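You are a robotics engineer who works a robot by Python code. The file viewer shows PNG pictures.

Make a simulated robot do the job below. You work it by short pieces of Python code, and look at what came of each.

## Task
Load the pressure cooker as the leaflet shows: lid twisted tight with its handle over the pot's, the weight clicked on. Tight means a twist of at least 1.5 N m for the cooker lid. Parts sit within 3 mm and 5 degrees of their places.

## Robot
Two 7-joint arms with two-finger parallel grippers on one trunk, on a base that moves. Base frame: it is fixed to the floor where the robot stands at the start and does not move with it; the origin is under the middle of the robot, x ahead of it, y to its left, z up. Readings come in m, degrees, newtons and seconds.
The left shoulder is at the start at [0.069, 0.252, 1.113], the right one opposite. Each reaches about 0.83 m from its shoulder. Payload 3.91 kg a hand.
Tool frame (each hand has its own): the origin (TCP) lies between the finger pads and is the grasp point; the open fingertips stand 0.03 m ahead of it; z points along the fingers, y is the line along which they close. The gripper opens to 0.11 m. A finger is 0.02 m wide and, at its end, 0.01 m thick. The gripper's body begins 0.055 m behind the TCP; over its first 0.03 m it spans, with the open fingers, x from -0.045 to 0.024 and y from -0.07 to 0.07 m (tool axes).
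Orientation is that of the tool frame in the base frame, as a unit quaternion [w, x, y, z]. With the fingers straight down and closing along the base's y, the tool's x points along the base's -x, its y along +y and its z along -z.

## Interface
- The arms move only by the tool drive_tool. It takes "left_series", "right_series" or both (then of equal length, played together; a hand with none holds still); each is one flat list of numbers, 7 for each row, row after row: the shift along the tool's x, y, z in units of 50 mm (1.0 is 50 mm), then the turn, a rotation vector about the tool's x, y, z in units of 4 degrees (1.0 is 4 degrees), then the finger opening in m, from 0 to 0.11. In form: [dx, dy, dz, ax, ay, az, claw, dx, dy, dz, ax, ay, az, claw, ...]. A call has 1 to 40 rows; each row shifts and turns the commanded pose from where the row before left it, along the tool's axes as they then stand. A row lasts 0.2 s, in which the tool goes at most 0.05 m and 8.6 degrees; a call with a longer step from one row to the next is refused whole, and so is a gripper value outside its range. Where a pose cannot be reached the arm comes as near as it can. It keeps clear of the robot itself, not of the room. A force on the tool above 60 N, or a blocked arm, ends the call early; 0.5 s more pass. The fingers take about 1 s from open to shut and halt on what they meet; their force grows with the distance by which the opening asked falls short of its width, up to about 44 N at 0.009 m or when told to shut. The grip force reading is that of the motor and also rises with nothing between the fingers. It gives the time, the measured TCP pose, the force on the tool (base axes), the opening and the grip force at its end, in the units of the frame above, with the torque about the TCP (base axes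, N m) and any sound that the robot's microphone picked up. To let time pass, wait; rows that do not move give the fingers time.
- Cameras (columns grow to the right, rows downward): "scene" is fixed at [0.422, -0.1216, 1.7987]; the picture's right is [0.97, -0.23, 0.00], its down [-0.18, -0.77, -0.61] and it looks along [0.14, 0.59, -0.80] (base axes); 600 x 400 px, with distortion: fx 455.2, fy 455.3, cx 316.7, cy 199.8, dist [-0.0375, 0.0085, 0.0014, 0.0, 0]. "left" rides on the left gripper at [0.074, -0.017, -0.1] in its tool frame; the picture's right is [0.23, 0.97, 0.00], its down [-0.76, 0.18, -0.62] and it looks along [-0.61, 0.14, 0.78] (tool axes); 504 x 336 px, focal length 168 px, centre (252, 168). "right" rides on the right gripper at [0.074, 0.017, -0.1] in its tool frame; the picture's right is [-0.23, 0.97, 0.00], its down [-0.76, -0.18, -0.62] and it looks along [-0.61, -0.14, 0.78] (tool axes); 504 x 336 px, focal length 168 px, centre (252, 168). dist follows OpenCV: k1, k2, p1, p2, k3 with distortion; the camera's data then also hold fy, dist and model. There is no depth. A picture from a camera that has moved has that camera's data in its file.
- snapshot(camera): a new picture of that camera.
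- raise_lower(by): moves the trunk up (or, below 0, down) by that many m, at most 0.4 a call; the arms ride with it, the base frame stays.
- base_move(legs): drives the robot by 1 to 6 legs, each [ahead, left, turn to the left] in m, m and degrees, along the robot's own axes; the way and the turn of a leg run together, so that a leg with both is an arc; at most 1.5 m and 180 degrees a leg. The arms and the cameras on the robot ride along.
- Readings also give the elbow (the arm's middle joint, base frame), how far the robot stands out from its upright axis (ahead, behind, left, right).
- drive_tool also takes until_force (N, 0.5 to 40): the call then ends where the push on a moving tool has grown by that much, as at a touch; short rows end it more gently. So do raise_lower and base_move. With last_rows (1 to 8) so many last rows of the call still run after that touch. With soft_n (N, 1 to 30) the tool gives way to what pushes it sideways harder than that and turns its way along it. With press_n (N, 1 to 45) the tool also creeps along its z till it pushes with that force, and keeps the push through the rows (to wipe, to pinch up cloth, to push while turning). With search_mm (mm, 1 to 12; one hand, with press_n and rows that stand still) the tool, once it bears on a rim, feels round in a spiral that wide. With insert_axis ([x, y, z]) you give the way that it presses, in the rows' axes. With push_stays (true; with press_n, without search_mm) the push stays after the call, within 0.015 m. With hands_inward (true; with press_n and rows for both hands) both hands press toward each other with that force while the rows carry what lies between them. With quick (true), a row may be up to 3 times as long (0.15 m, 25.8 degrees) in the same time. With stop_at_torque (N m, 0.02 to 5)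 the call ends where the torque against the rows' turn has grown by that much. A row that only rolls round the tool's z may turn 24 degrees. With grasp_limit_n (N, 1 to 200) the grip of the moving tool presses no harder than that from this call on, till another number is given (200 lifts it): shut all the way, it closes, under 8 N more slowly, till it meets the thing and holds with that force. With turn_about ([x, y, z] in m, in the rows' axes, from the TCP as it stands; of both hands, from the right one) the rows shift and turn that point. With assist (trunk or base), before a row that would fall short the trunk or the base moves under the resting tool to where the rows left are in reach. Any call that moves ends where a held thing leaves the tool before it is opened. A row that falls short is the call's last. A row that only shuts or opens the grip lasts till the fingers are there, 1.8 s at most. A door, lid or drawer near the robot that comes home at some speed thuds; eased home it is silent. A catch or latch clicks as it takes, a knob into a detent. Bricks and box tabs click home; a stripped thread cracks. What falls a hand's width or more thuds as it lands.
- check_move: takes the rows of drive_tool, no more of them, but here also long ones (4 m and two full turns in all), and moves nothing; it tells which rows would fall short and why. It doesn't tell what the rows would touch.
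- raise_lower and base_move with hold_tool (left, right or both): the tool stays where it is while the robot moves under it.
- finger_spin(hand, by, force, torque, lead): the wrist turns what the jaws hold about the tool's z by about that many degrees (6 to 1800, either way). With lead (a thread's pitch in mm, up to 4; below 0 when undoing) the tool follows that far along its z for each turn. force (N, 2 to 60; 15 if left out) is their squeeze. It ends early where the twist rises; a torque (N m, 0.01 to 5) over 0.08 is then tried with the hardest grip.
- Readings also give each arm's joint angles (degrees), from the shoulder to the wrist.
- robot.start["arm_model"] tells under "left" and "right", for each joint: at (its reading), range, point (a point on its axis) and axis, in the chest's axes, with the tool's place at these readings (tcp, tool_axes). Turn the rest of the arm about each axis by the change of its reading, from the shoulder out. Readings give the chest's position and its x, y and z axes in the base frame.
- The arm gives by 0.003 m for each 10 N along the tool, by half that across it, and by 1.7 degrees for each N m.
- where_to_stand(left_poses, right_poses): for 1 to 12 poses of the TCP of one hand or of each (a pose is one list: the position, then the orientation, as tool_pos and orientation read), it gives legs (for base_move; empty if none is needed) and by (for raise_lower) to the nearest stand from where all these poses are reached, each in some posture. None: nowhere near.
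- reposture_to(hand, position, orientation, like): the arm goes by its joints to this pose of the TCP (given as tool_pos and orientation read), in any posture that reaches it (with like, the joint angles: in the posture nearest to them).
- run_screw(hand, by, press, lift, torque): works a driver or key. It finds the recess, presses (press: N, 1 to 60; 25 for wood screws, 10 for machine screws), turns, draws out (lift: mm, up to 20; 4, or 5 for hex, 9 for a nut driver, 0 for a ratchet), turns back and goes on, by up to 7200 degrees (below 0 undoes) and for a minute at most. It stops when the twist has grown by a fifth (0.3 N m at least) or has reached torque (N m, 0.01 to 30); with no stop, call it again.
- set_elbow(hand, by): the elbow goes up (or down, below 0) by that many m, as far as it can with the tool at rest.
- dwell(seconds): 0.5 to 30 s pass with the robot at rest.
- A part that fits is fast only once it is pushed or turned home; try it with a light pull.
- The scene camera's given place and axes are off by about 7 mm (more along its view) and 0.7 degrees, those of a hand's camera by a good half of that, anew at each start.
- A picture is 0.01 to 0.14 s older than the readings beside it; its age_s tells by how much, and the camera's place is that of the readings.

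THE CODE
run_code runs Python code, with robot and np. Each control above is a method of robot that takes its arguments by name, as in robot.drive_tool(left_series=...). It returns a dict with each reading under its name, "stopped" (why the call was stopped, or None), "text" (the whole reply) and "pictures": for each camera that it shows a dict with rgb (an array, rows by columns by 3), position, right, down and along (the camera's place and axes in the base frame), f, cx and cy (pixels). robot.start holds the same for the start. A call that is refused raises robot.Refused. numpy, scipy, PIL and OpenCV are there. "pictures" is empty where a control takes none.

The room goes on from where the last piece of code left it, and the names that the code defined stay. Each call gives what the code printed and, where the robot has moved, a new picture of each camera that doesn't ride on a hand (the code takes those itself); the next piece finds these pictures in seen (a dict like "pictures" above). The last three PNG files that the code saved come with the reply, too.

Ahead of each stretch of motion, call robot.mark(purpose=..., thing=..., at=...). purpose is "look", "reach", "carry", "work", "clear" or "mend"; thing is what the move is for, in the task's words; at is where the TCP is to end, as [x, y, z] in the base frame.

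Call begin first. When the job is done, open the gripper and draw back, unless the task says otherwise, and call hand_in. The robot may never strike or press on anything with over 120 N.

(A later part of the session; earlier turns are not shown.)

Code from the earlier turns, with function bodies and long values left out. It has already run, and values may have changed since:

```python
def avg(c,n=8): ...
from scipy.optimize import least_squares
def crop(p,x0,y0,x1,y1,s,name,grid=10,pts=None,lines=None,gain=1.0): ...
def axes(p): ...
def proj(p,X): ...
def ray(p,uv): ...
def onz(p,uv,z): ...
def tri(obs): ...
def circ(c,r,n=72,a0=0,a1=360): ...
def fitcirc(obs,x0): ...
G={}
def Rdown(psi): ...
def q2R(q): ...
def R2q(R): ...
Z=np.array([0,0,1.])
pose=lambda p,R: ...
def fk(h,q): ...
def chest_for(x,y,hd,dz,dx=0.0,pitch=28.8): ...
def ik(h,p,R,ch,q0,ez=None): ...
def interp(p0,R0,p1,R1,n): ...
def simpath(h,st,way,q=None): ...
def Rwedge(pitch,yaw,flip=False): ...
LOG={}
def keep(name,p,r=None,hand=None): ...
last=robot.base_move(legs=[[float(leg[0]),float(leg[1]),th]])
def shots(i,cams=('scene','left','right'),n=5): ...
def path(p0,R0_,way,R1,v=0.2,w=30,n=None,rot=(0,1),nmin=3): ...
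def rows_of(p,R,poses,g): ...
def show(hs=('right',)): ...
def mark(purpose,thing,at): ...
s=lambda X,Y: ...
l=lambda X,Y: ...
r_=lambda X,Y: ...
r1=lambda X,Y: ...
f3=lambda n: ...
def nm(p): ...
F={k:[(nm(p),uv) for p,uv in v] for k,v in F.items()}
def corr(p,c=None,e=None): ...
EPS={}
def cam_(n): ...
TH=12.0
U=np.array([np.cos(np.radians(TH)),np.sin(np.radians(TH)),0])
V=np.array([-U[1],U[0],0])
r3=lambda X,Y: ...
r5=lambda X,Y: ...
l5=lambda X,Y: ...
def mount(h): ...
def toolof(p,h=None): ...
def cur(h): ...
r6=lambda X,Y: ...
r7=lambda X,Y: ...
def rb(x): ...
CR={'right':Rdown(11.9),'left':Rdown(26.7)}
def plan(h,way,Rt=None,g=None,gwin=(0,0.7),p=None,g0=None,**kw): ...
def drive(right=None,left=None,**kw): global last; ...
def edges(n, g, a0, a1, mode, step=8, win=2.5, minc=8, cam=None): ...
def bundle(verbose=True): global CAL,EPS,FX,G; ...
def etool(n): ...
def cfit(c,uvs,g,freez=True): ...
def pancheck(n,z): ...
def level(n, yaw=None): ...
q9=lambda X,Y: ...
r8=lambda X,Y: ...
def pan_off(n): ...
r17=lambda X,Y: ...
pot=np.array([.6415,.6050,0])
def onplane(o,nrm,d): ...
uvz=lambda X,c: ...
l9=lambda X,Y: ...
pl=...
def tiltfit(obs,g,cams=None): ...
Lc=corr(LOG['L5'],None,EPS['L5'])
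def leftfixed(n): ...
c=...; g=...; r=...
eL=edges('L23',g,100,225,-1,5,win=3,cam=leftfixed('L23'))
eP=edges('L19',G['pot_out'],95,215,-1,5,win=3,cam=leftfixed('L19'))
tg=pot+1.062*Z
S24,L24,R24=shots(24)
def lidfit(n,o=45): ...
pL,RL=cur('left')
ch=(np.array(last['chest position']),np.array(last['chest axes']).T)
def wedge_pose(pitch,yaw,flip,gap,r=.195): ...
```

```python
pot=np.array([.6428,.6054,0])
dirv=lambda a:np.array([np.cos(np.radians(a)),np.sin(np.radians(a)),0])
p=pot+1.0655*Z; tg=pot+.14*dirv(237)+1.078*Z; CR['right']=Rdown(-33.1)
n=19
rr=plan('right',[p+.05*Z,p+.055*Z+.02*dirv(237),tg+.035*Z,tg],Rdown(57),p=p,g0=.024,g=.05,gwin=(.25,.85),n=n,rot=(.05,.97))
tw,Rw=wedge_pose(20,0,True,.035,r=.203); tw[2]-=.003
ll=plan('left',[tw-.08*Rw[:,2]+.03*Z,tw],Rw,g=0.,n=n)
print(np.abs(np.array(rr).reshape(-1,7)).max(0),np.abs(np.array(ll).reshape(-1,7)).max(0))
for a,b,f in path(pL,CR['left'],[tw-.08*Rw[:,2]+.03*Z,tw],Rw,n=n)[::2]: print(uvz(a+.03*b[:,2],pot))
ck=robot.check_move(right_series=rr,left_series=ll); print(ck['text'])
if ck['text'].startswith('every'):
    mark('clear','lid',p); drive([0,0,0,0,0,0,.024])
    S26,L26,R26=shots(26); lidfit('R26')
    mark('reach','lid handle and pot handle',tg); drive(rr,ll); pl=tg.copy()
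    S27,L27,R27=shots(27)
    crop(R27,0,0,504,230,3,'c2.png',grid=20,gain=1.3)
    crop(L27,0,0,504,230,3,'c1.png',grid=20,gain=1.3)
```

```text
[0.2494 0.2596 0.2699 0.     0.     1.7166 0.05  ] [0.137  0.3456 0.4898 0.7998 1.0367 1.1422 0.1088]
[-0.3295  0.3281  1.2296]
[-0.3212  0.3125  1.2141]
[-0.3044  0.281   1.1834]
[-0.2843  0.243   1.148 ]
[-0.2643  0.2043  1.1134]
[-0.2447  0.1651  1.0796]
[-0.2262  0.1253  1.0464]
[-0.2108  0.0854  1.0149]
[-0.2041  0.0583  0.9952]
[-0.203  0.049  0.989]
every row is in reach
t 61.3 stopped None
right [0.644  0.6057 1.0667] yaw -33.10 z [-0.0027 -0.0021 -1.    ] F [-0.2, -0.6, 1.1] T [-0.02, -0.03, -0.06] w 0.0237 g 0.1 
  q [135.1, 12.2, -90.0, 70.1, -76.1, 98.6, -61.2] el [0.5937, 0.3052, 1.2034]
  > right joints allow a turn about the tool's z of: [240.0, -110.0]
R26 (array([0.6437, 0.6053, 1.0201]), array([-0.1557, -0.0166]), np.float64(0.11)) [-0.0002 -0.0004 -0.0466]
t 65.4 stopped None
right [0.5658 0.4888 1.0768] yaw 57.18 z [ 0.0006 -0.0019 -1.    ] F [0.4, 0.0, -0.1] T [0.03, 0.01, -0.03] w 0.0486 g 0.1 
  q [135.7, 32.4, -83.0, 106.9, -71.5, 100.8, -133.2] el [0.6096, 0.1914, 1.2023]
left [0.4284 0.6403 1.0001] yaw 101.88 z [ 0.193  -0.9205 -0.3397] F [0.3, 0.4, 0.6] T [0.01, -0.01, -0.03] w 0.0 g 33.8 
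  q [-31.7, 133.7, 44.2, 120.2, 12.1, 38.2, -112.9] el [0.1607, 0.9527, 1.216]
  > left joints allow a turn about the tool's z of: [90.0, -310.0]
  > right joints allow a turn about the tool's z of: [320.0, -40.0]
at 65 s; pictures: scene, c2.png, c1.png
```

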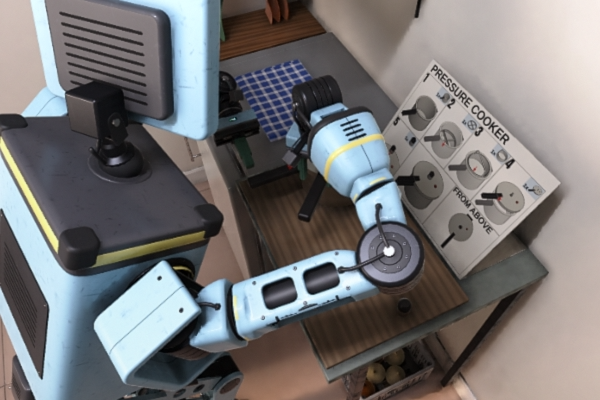

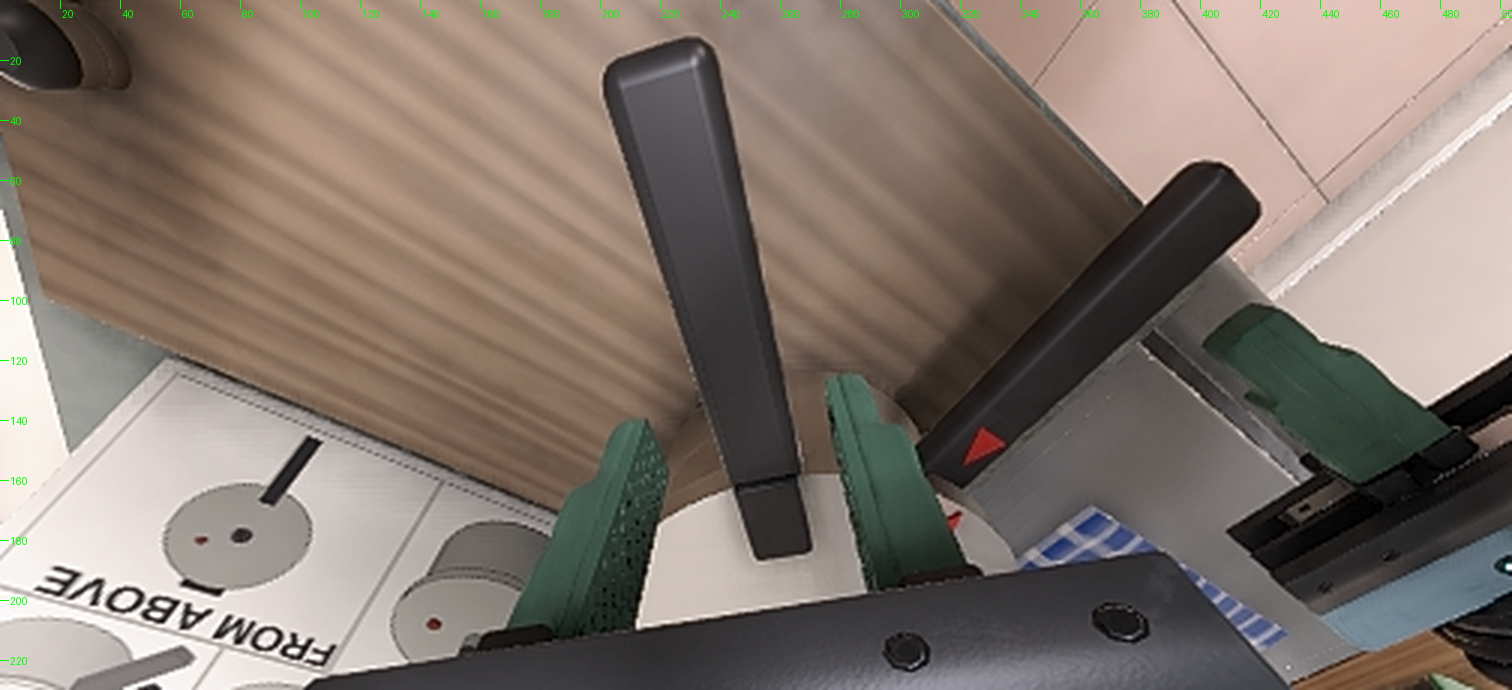

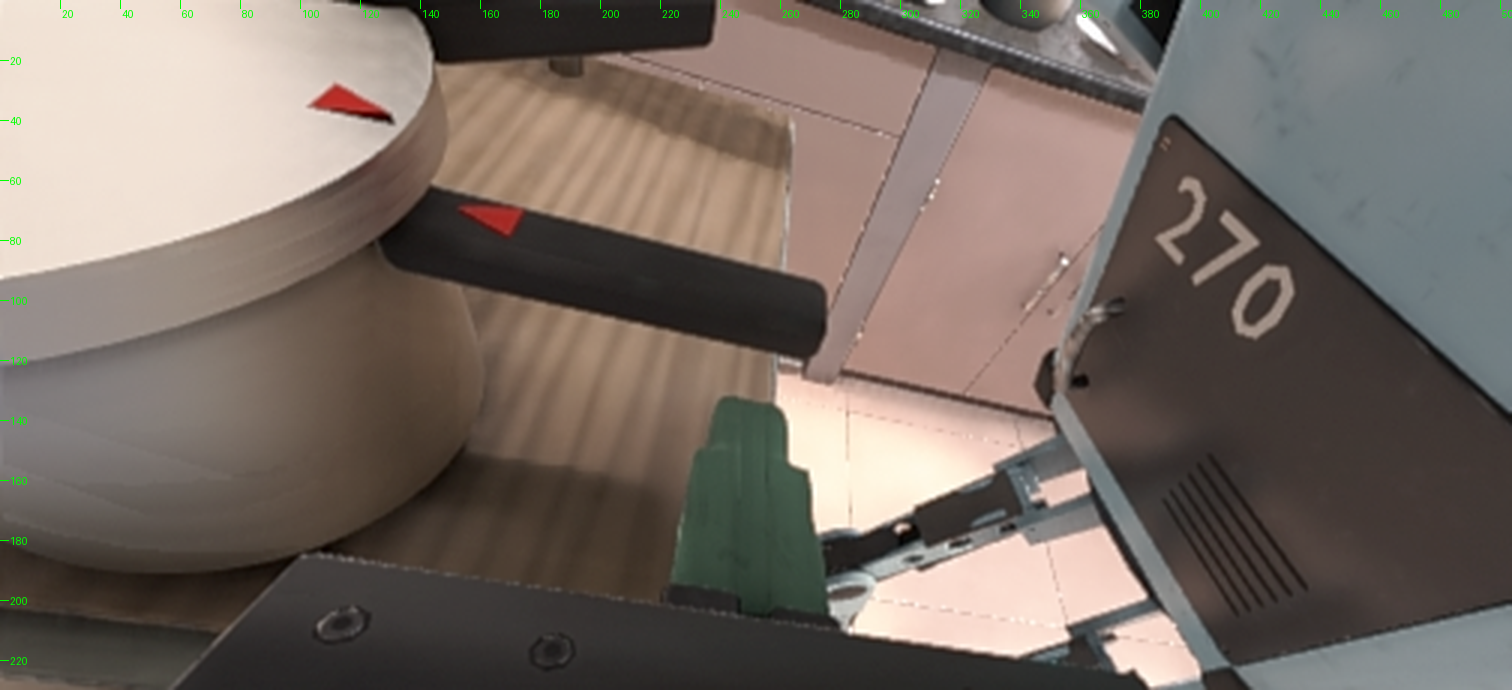

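```python
cr=cam_('R27'); cl=cam_('L27')
for nme,a,b in [('pot tri tip',(962,466),(456,208)),('pot tri R',(984,428),(526,210)),('pot tri L',(1006,446),(510,237)),('lid tri tip',(961,511),(394,119)),('left tip',(1228,363),(748,399))]:
    X,e=tri([(cr,np.array(a)/3),(cl,np.array(b)/3)]); print(nme,uvz(X,pot),e)
g=np.r_[pot[:2],1.0202,.1022]
eR=edges('R27',g,165,190,0,4,win=4)+edges('R27',g,222,229,0,3,win=4)+edges('R27',g,247,268,0,4,win=4); eL=edges('L27',g,130,215,-1,4,win=6)
print(cfit(cr,eR,g,False),cfit(cl,eL,g,False),cfit(cl,eL,g))
h=dirv(237); t=np.cross(Z,h)
print([(round((X-pot)@h,4),round((X-pot)@t,4)) for X in [onz(cr,np.array(q)/3,1.027) for q in [(603,85),(733,480),(718,60),(803,470),(655,45)]]], 'tool',(cur('right')[0]-pot)@t)
print('pot handle',[uvz(onplane(('L27',np.array(q)/3),V,pot@V+.0125),pot) for q in [(420,277),(780,355)]],[uvz(onplane(('L27',np.array(q)/3),V,pot@V-.0125),pot) for q in [(450,191),(800,278)]])
print([uvz(onz(cr,np.array(q)/3,1.002),pot) for q in [(1255,218),(970,482)]])
```

```text
pot tri tip [-0.1084  0.0013  1.0017] [array([-0.1,  0.4]), array([0.6, 0.3])]
pot tri R [-0.126  -0.0054  1.0022] [array([-0.1,  0.2]), array([0.3, 0.1])]
pot tri L [-0.1253  0.0085  1.0019] [array([ 0.1, -0.1]), array([-0.2, -0.1])]
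lid tri tip [-0.0991  0.0012  1.022 ] [array([-0.2,  0.7]), array([1.2, 0.8])]
left tip [-0.1959  0.0508  1.0002] [array([ 4.7, -3.2]), array([-5.5, -0.5])]
(array([0.6436, 0.6067]), np.float64(0.81), 15) (array([0.6448, 0.6077]), np.float64(0.08), 18) (array([0.644 , 0.6085, 1.0208]), np.float64(0.06), 18)
[(np.float64(0.2205), np.float64(0.0117)), (np.float64(0.1083), np.float64(0.0109)), (np.float64(0.2188), np.float64(-0.0145)), (np.float64(0.107), np.float64(-0.0144)), (np.float64(0.2242), np.float64(-0.0019))] tool -0.0010865242210782663
pot handle [array([-0.0965,  0.0125,  0.9833]), array([-0.2118,  0.0125,  0.9847])] [array([-0.1   , -0.0125,  0.9976]), array([-0.2143, -0.0125,  0.9979])]
[array([-0.2198,  0.0082,  1.002 ]), array([-0.1049,  0.0098,  1.002 ])]
at 65 s; pictures: none, as the robot has not moved
```

```python
pot=np.array([.6434,.6063,0])
pR=np.array([.5660,.4885,1.0772]); tR=np.array([.5656,.4888,1.040]); pLw=cur('left')[0]; t1=pLw-.028*V-.0028*Z
rr=plan('right',[tR],p=pR,g=.042,n=8)+[0,0,0,0,0,0,.042]*7
ll=plan('left',[t1],p=pLw,n=8)+rows_of(t1,CR['left'],[(t1-.0015*(i+1)*V,CR['left'],0) for i in range(7)],0.)
mark('reach','lid handle and pot handle',tR)
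drive(rr,ll,until_force=2.5)
S28,L28,R28=shots(28)
crop(R28,0,0,504,230,3,'c2.png',grid=20,gain=1.3)
crop(L28,0,0,504,230,3,'c1.png',grid=20,gain=1.3)
```

```text
t 68.8 stopped stopped in row 13 (left hand): the force on the tool changed by as much as was asked; the commanded pose now lies on the row's line, as far along as the tool got
right [0.5644 0.4893 1.0408] yaw 57.04 z [-0.0001 -0.0027 -1.    ] F [-0.2, -0.4, -0.6] T [-0.02, 0.01, 0.02] w 0.0423 g 0.1 
  q [132.6, 33.3, -85.8, 109.8, -75.0, 97.1, -132.4] el [0.614, 0.1888, 1.1871]
left [0.4336 0.6072 0.9969] yaw 101.84 z [ 0.1924 -0.9204 -0.3402] F [-0.2, 0.5, 0.4] T [-0.04, 0.01, -0.01] w 0.0 g 33.8 
  q [-34.8, 137.2, 47.9, 121.6, 14.1, 32.7, -113.6] el [0.1837, 0.9451, 1.2091]
  > left joints allow a turn about the tool's z of: [100.0, -300.0]
  > right joints allow a turn about the tool's z of: [320.0, -40.0]
  > stopped in row 13 (left hand): the force on the tool changed by as much as was asked; the commanded pose now lies on the row's line, as far along as the tool got
at 69 s; pictures: scene, c2.png, c1.png
```

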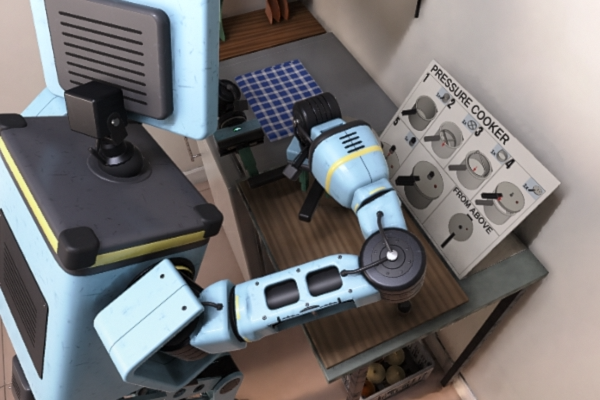

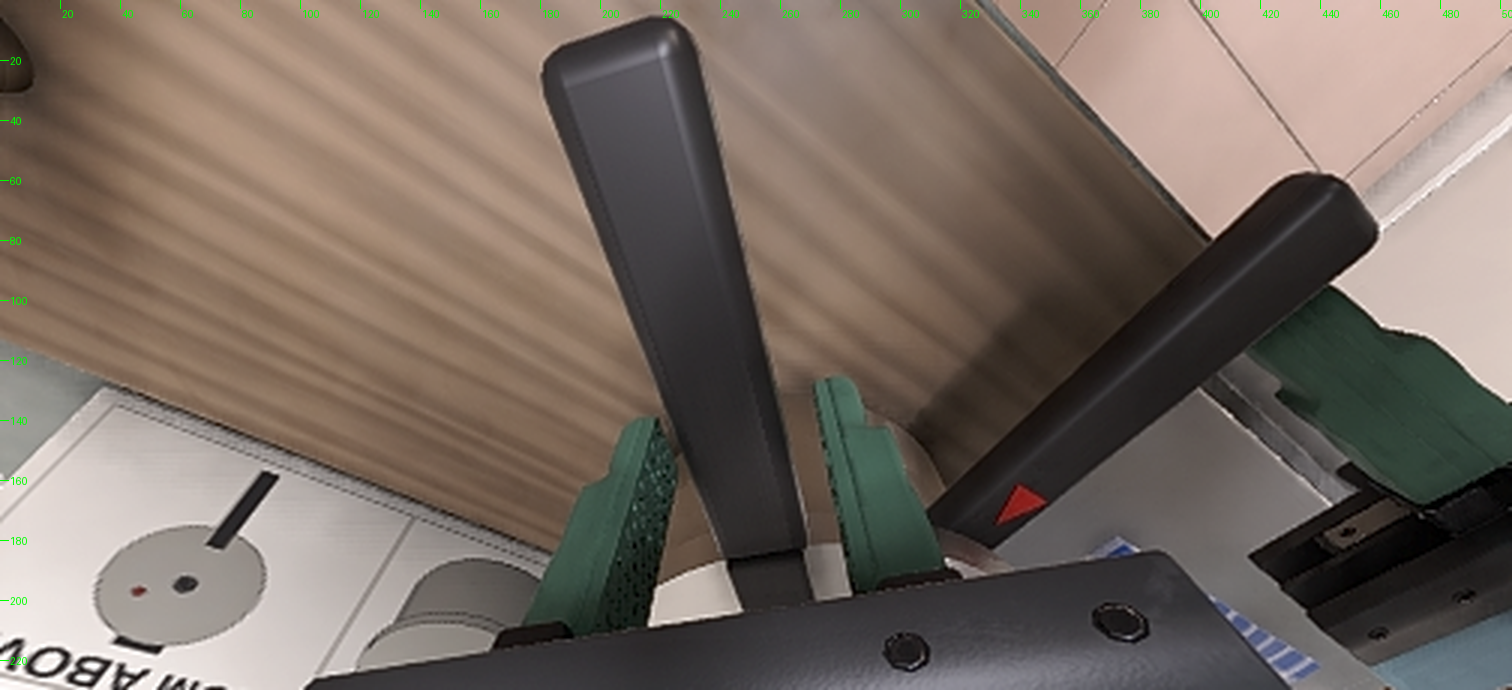

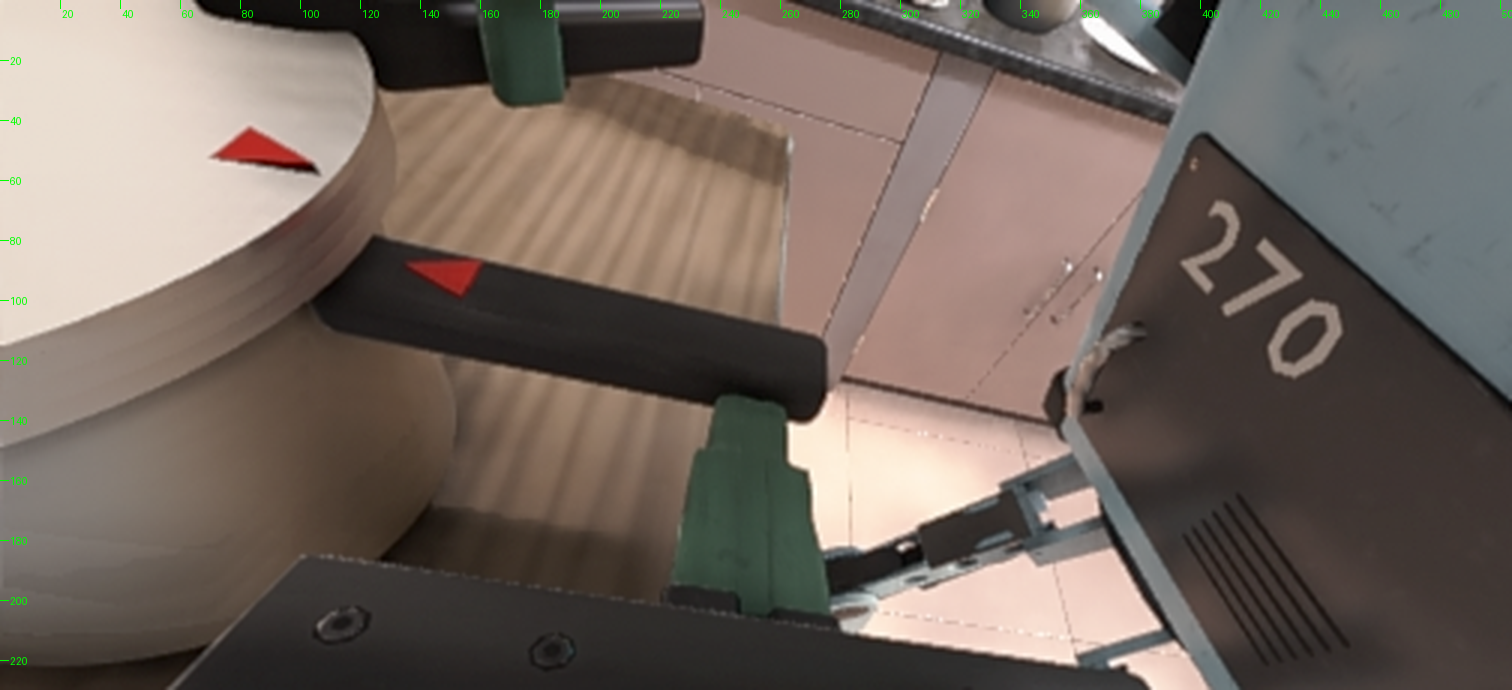

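```python
def twist_report():
    for h in('right','left'):
        p,R=cur(h); Fv=np.array(last[h+'_contact_force']); T=np.array(last[h+'_ft_torque']); d=p-pot
        print(h,'F',Fv,'T',T,'twist about pot axis %.2f'%(np.cross(d,Fv)[2]+T[2]),'angle %.1f'%(np.degrees(np.arctan2(d[1],d[0]))%360),'r %.4f'%np.linalg.norm(d[:2]))
steps=[1,2]+[3]*10+[2,1]
rr=sum([[0,0,0,0,0,a/4,0.] for a in steps],[])
mark('work','lid',pot+.141*dirv(237-36)+1.04*Z)
drive([0,0,0,0,0,0,0.]); twist_report()
drive(rr+[0]*14,turn_about=[-.141,0,0],until_force=16); twist_report()
S29,L29,R29=shots(29)
crop(R29,0,0,504,230,3,'c2.png',grid=20,gain=1.3)
crop(L29,0,0,504,230,3,'c1.png',grid=20,gain=1.3)
```

```text
t 69.5 stopped None
right [0.5644 0.4891 1.0407] yaw 57.00 z [-0.    -0.003 -1.   ] F [-0.8, -0.3, -0.2] T [-0.02, -0.02, -0.03] w 0.0276 g 44.0 
  q [132.6, 33.3, -85.8, 109.8, -75.0, 97.1, -132.4] el [0.614, 0.1888, 1.1871]
  > right joints allow a turn about the tool's z of: [320.0, -40.0]
right F [-0.8 -0.3 -0.2] T [-0.02 -0.02 -0.03] twist about pot axis -0.10 angle 236.0 r 0.1413
left F [0.4 0.5 0.4] T [ 0.    0.01 -0.01] twist about pot axis -0.12 angle 179.7 r 0.2098
t 73.9 stopped None
right [0.5108 0.5552 1.0405] yaw 21.49 z [-0.0026 -0.002  -1.    ] F [1.7, -6.8, 0.1] T [0.13, -0.01, 0.23] w 0.0276 g 43.8 
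  q [135.7, 20.1, -88.6, 105.4, -72.7, 92.8, -89.0] el [0.6028, 0.2608, 1.2078]
  > right joints allow a turn about the tool's z of: [280.0, -80.0]
right F [ 1.7 -6.8  0.1] T [ 0.13 -0.01  0.23] twist about pot axis 1.22 angle 201.1 r 0.1421
left F [-1.4  3.1 -0.2] T [ 0.04  0.01 -0.03] twist about pot axis -0.68 angle 179.5 r 0.2095
at 74 s; pictures: scene, c2.png, c1.png
```

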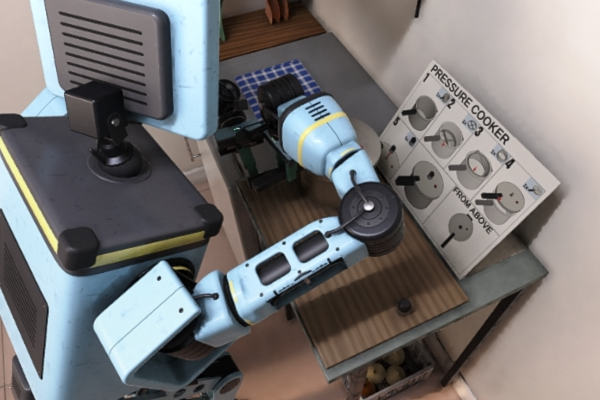

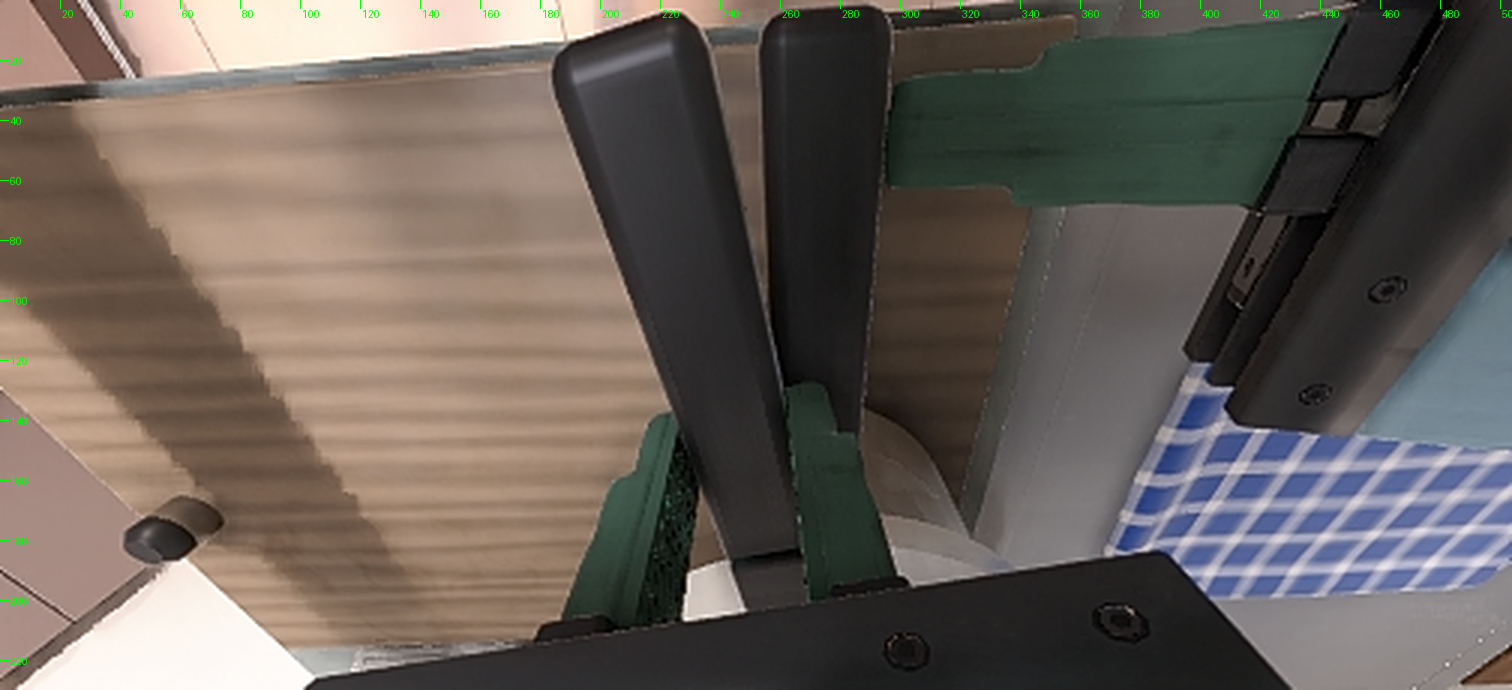

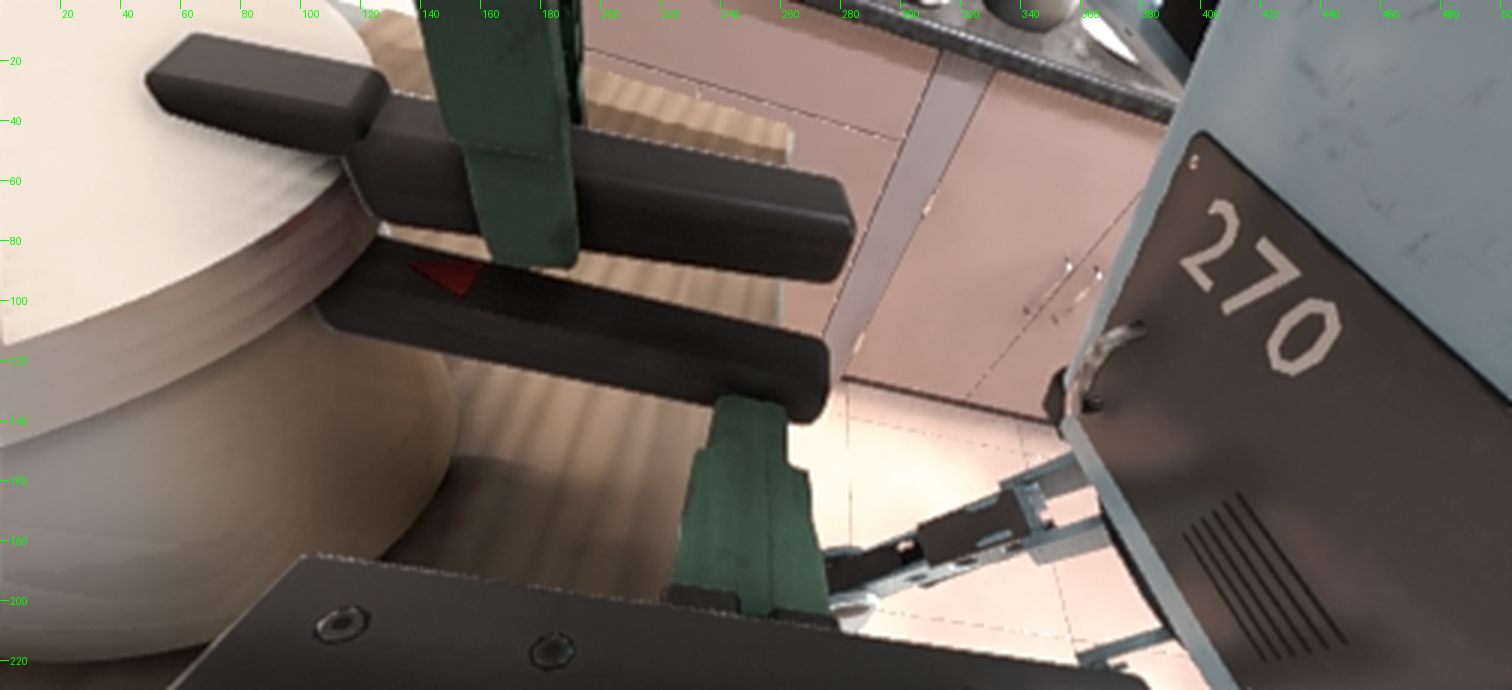

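```python
steps=[1,1.5,1.5,1.5,1.25,1,1,.75,.5,.5]
rr=sum([[0,0,0,0,0,a/4,0.] for a in steps],[])
mark('work','lid',pot+.141*dirv(191.5)+1.04*Z)
drive(rr+[0]*21,turn_about=[-.141,0,0],until_force=8); twist_report()
S30,L30,R30=shots(30)
crop(R30,0,0,504,230,3,'c2.png',grid=20,gain=1.5)
crop(L30,0,0,504,230,3,'c1.png',grid=20,gain=1.5)
```

```text
t 76.7 stopped None
right [0.5046 0.5781 1.0402] yaw 11.43 z [-0.0015 -0.0039 -1.    ] F [4.0, -11.4, 0.0] T [0.14, 0.06, 0.52] w 0.0276 g 43.9 
  q [136.1, 15.8, -89.4, 101.4, -72.5, 92.1, -78.7] el [0.5964, 0.284, 1.2105]
  > right joints allow a turn about the tool's z of: [270.0, -90.0]
right F [  4.  -11.4   0. ] T [0.14 0.06 0.52] twist about pot axis 2.21 angle 191.5 r 0.1416
left F [-4.1  7.8 -0.4] T [ 0.06 -0.01 -0.11] twist about pot axis -1.73 angle 178.9 r 0.2101
at 77 s; pictures: scene, c2.png, c1.png
```

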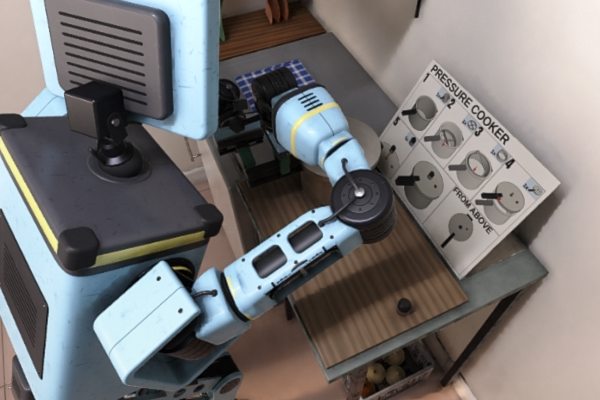

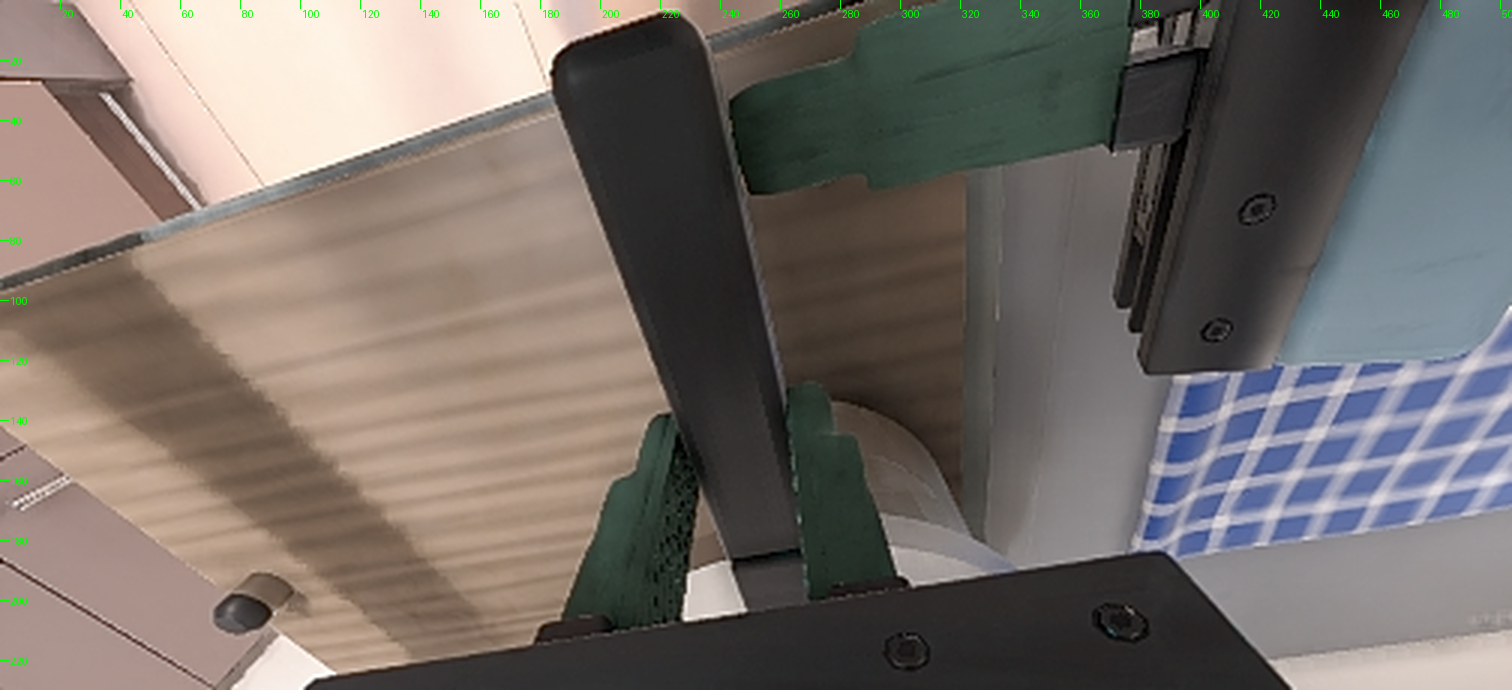

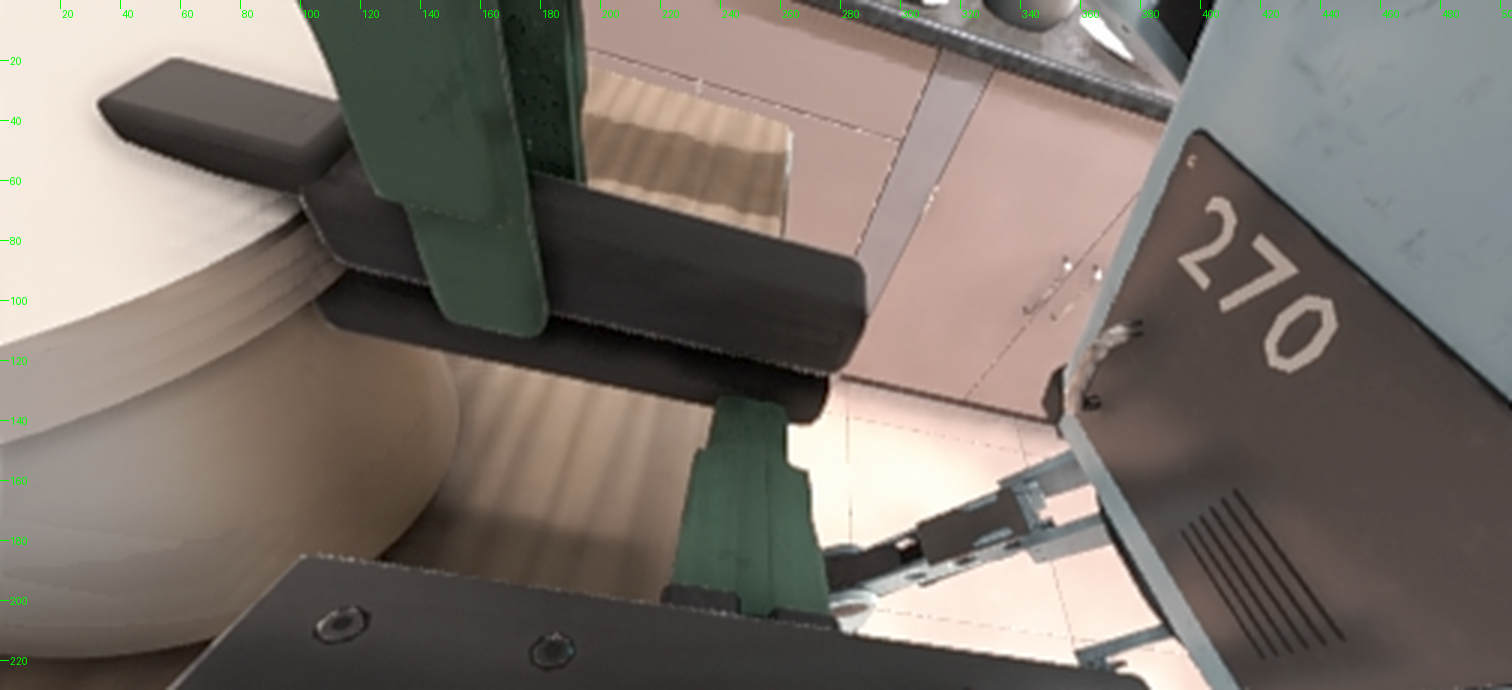

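```python
cr=cam_('R30'); c9=cam_('R29')
print('lid handle',[uvz(onz(cr,np.array(q)/3,1.0255),pot) for q in [(556,100),(706,52),(672,412),(778,375)]])
print('left tip',[uvz(onz(cr,np.array(q)/3,.996),pot) for q in [(731,115),(746,182)]])
print('before: pot handle',[uvz(onz(c9,np.array(q)/3,.997),pot) for q in [(761,60),(891,60),(770,290),(868,350)]],'left tip',[uvz(onz(c9,np.array(q)/3,.996),pot) for q in [(893,100),(886,175)]])
cl=cam_('L30'); print(uvz(onplane(('L30',np.array([500,333])/3),V,pot@V+.025),pot))
print([uvz(onplane(('L30',np.array(q)/3),V,pot@V+.014),pot) for q in [(350,268),(820,372),(350,333),(700,402)]])
```

```text
lid handle [array([-0.2201, -0.0115,  1.0255]), array([-0.2199,  0.0155,  1.0255]), array([-0.1584, -0.0124,  1.0255]), array([-0.1617,  0.0151,  1.0255])]
left tip [array([-0.2108,  0.0161,  0.996 ]), array([-0.1978,  0.0162,  0.996 ])]
before: pot handle [array([-0.2197, -0.0127,  0.997 ]), array([-0.218 ,  0.0145,  0.997 ]), array([-0.1736, -0.0129,  0.997 ]), array([-0.1554,  0.0144,  0.997 ])] left tip [array([-0.2113,  0.0158,  0.996 ]), array([-0.1975,  0.0156,  0.996 ])]
[-0.1422  0.025   1.0076]
[array([-0.1053,  0.014 ,  1.0069]), array([-0.2199,  0.014 ,  1.007 ]), array([-0.096 ,  0.014 ,  0.9849]), array([-0.1902,  0.014 ,  0.986 ])]
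at 77 s; pictures: none, as the robot has not moved
```

```python
pR=np.array([.5048,.5795,1.040]); CR['right']=Rdown(10.6); pLw=cur('left')[0]-.002*V
wt=np.array([.6880,.2295,0]); tg=wt+.98*Z; n=15
rr=plan('right',[pR+.06*Z,pR+.07*Z+.03*(tg-pR)/.39*[1,1,0],tg+.1*Z,tg],Rdown(TH),p=pR,g0=.044,g=.052,n=n)
Rw2=Rwedge(20,22,True); tl=pot-.2*U+.18*V+1.075*Z-.03*Rw2[:,2]
l0=rows_of(pLw,CR['left'],[(pLw+.003*V,CR['left'],0)],0.)
ll=plan('left',[pLw+.08*V+.01*Z,tl],Rw2,p=pLw+.003*V,g=.06,gwin=(.3,1),n=n,rot=(.15,1))
ck=robot.check_move(right_series=rr+[0,0,1.1,0,0,0,.05],left_series=l0+ll); print(ck['text'])
for a,b,f in path(pR,CR['right'],[pR+.06*Z,pR+.07*Z+.03*(tg-pR)/.39*[1,1,0],tg+.1*Z,tg],Rdown(TH),n=n): print(uvz(a-.03*Z,pot))
```

```text
every row is in reach
[-0.1411  0.0026  1.016 ]
[-0.1409  0.0019  1.0339]
[-0.1396 -0.003   1.0633]
[-0.13   -0.0374  1.0762]
[-0.1179 -0.0805  1.0742]
[-0.1058 -0.1236  1.0713]
[-0.0938 -0.1667  1.068 ]
[-0.0817 -0.2098  1.0643]
[-0.0698 -0.2526  1.0583]
[-0.058  -0.2945  1.0475]
[-0.0471 -0.3337  1.0289]
[-0.0388 -0.3632  1.0007]
[-0.0355 -0.3751  0.9737]
[-0.0348 -0.3777  0.956 ]
[-0.0347 -0.3778  0.95  ]
at 77 s; pictures: scene
```

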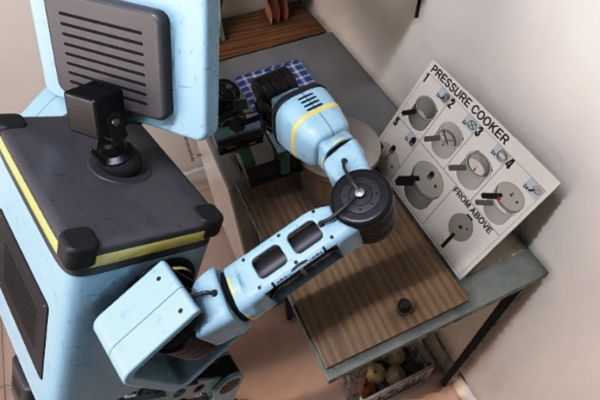

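```python
n=18
rr=plan('right',[pR+.06*Z,pR+.07*Z+.03*(tg-pR)/.39*[1,1,0],tg+.1*Z,tg],Rdown(TH),p=pR,g0=.046,g=.052,n=n)
ll=plan('left',[pLw+.08*V+.01*Z,tl],Rw2,p=pLw+.003*V,g=.06,gwin=(.3,1),n=n,rot=(.15,1))
mark('clear','lid',pR); drive([0,0,0,0,0,0,.046]*2,l0+[0]*7)
mark('reach','weight',tg); drive(rr,ll); pl=tg.copy()
S31,L31,R31=shots(31)
crop(R31,170,60,320,200,8,'c2.png',grid=10,gain=1.5)
crop(L31,0,0,504,230,3,'c1.png',grid=20,gain=1.3)
crop(S31,235,100,400,215,8,'c3.png',gain=1.4)
```

```text
t 77.5 stopped None
right [0.5041 0.5814 1.0405] yaw 10.86 z [-0.001 -0.005 -1.   ] F [-0.4, 0.7, -0.9] T [0.02, -0.01, 0.0] w 0.0457 g 0.1 
  q [136.2, 15.3, -89.4, 100.9, -72.4, 92.1, -78.2] el [0.5925, 0.2864, 1.2128]
left [0.4338 0.6103 0.9964] yaw 101.85 z [ 0.1932 -0.9202 -0.3405] F [-0.1, 0.2, -0.1] T [0.01, 0.02, -0.03] w 0.0 g 33.4 
  q [-34.6, 136.9, 47.6, 121.4, 13.8, 33.2, -113.5] el [0.1812, 0.9428, 1.2103]
  > left joints allow a turn about the tool's z of: [100.0, -300.0]
  > right joints allow a turn about the tool's z of: [270.0, -90.0]
t 81.4 stopped None
right [0.6869 0.231  0.9805] yaw 11.89 z [-0.0015 -0.0042 -1.    ] F [0.7, -0.5, 0.6] T [0.02, -0.02, 0.0] w 0.0515 g 0.0 
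  q [126.9, 75.5, -89.3, 113.1, -84.8, 97.3, -127.1] el [0.5278, -0.0336, 1.1299]
left [0.3945 0.7634 1.0853] yaw 123.86 z [ 0.5244 -0.7823 -0.3363] F [0.1, -0.3, -0.1] T [0.02, -0.01, 0.02] w 0.06 g 0.0 
  q [2.4, 111.7, 22.9, 124.2, 0.3, 39.7, -89.5] el [-0.003, 0.9589, 1.2237]
  > left joints allow a turn about the tool's z of: [100.0, -300.0]
  > right joints allow a turn about the tool's z of: [300.0, -40.0]
at 81 s; pictures: scene, c2.png, c1.png, c3.png
```

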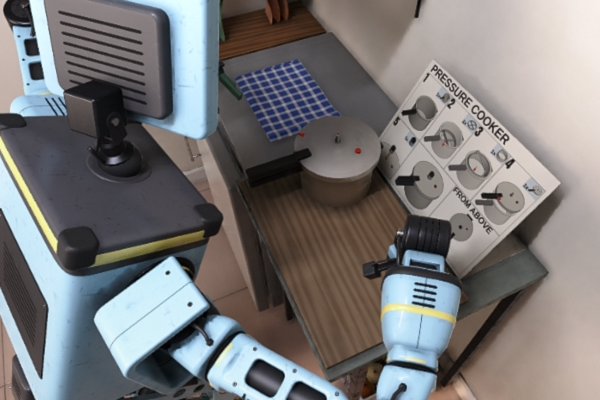

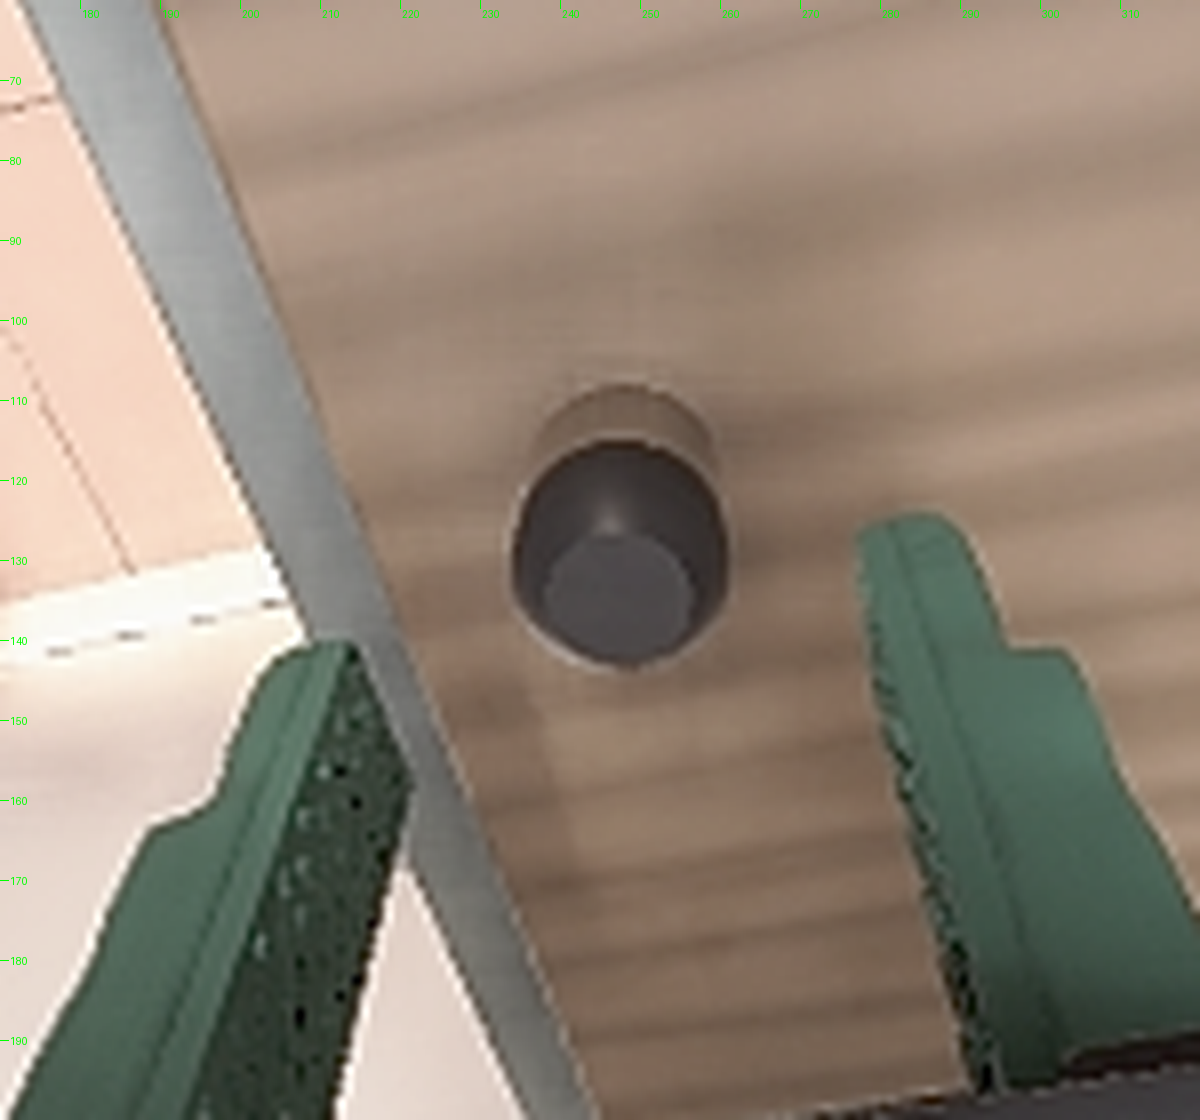

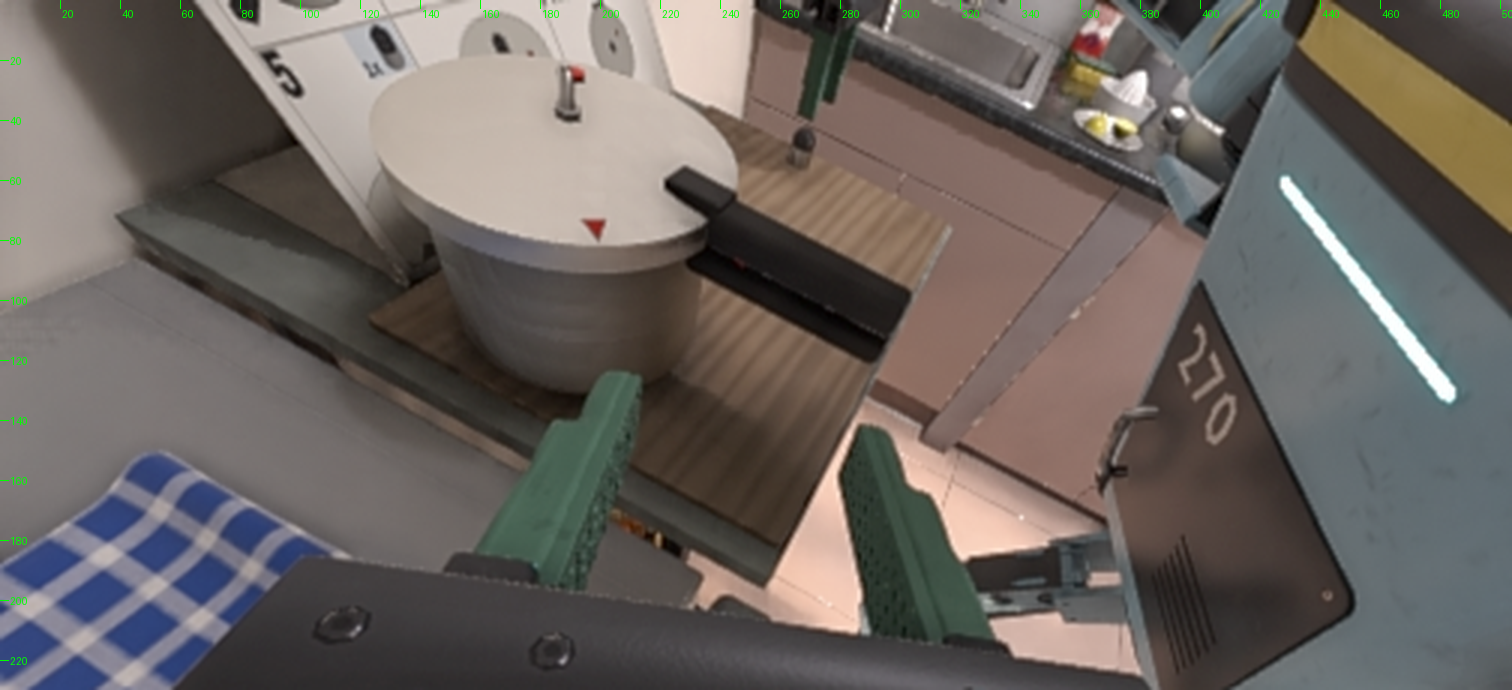

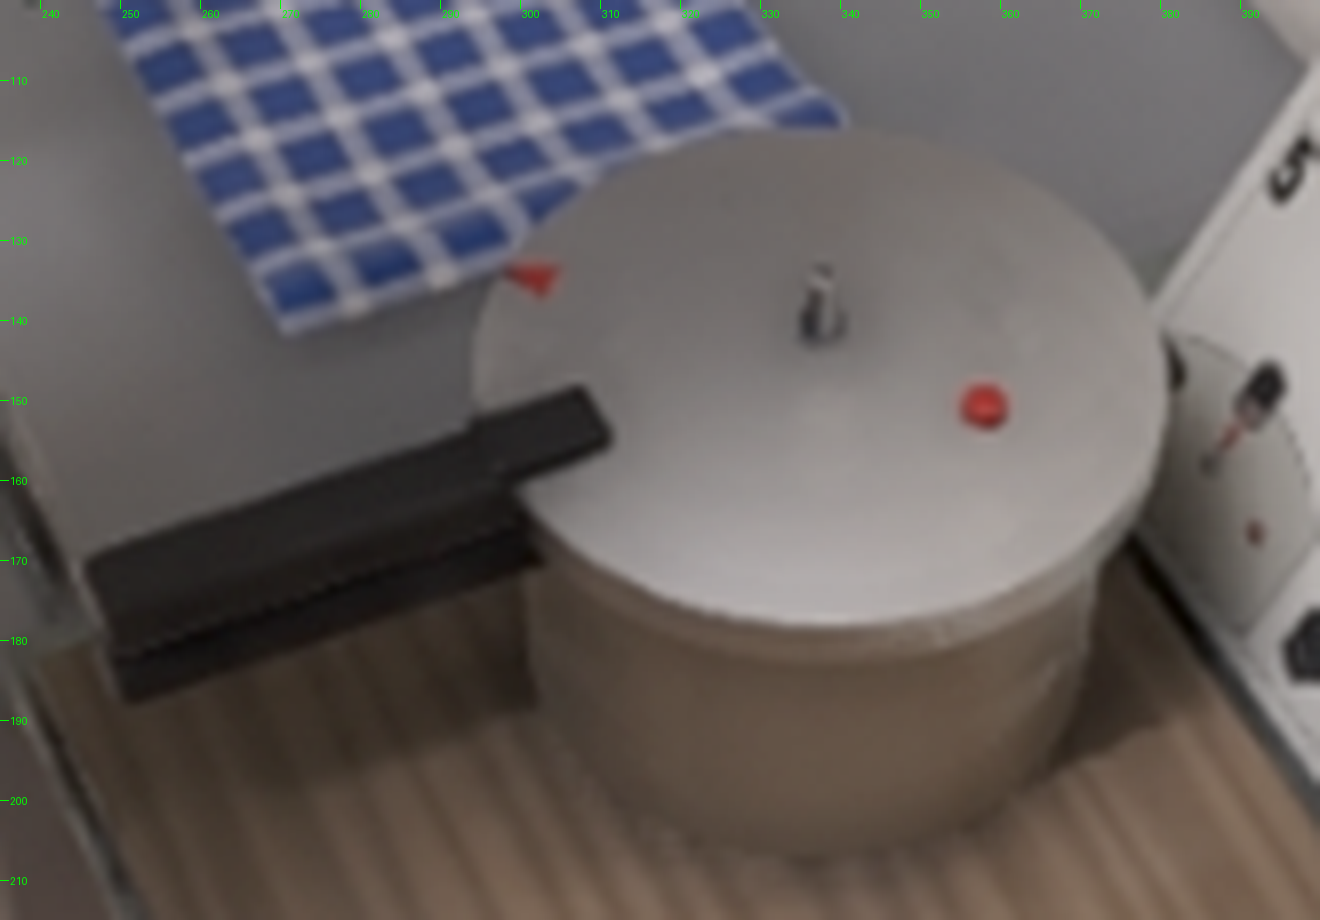

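```python
cr=cam_('R31'); q=lambda X,Y:np.array([170+X/8,60+Y/8])
X,e=tri([(cam_(n),uv) for n,uv in F['wtop']]+[(cr,q(619,598))]); print('wtop',X,e)
print(onz(cr,q(619,598),X[2]),'tool',toolof(R31))
W=onz(cr,q(619,598),X[2])
cs=cam_('S31'); cl=cam_('L31'); g=np.r_[pot[:2],1.0195,.1022]
eS=edges('S31',g,215,330,-1,5)+edges('S31',g,100,140,0,8)+edges('S31',g,20,60,0,8); eL=edges('L31',g,40,180,-1,6,win=3)+edges('L31',g,205,240,-1,6,win=3)
print('S',cfit(cs,eS,g,False),'L',cfit(cl,eL,g),cfit(cl,eL,g,False))
print(tiltfit(eS+eL,g,{'S31':cs,'L31':cl}))
print('vent top',tri([(cs,np.array([235+823/8,100+272/8])),(cl,np.array([565,68])/3)]))
print('red',tri([(cs,np.array([235+984/8,100+405/8])),(cl,np.array([575,74])/3)]), FX['lidred'])
crop(cr,222,100,272,150,14,'c2.png',gain=1.5,lines=[proj(cr,circ([W[0],W[1],z],r)) for z,r in[(.893,.014),(.912,.015),(.921,.015),(X[2],.01)]])
c=cam_('R19'); crop(c,135,180,185,230,14,'c1.png',gain=1.5,lines=[proj(c,circ([X[0],X[1],z],r)) for z,r in[(.893,.014),(.912,.015),(.921,.015),(X[2],.01)]])
```

```text
wtop [0.6887 0.2292 0.9257] [array([ 0.1, -0.4]), array([0.5, 1. ]), array([-0.7,  0.6]), array([-0. ,  0.3]), array([-0.1, -1.2]), array([-0.7, -3.6])]
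[0.6926 0.2298 0.9257] tool (array([0.6869, 0.231 , 0.9805]), array([[-0.9786, -0.206 , -0.0015],
       [-0.206 ,  0.9786, -0.0042],
       [ 0.0023, -0.0038, -1.    ]]))
S (array([0.6421, 0.6078]), np.float64(2.02), 27) L (array([0.6416, 0.6064, 1.0199]), np.float64(0.39), 24) (array([0.642, 0.606]), np.float64(0.4), 24)
(array([0.6415, 0.6069, 1.0206]), array([-0.1564,  0.1032]), np.float64(1.62))
vent top (array([0.6408, 0.6075, 1.0555]), [array([-0.1,  0.2]), array([-0.3, -0.4])])
red (array([0.6794, 0.5682, 1.0322]), [array([-0. ,  0.1]), array([-0.1, -0.1])]) [0.7284 0.3448 0.9195]
at 81 s; pictures: c2.png, c1.png
```

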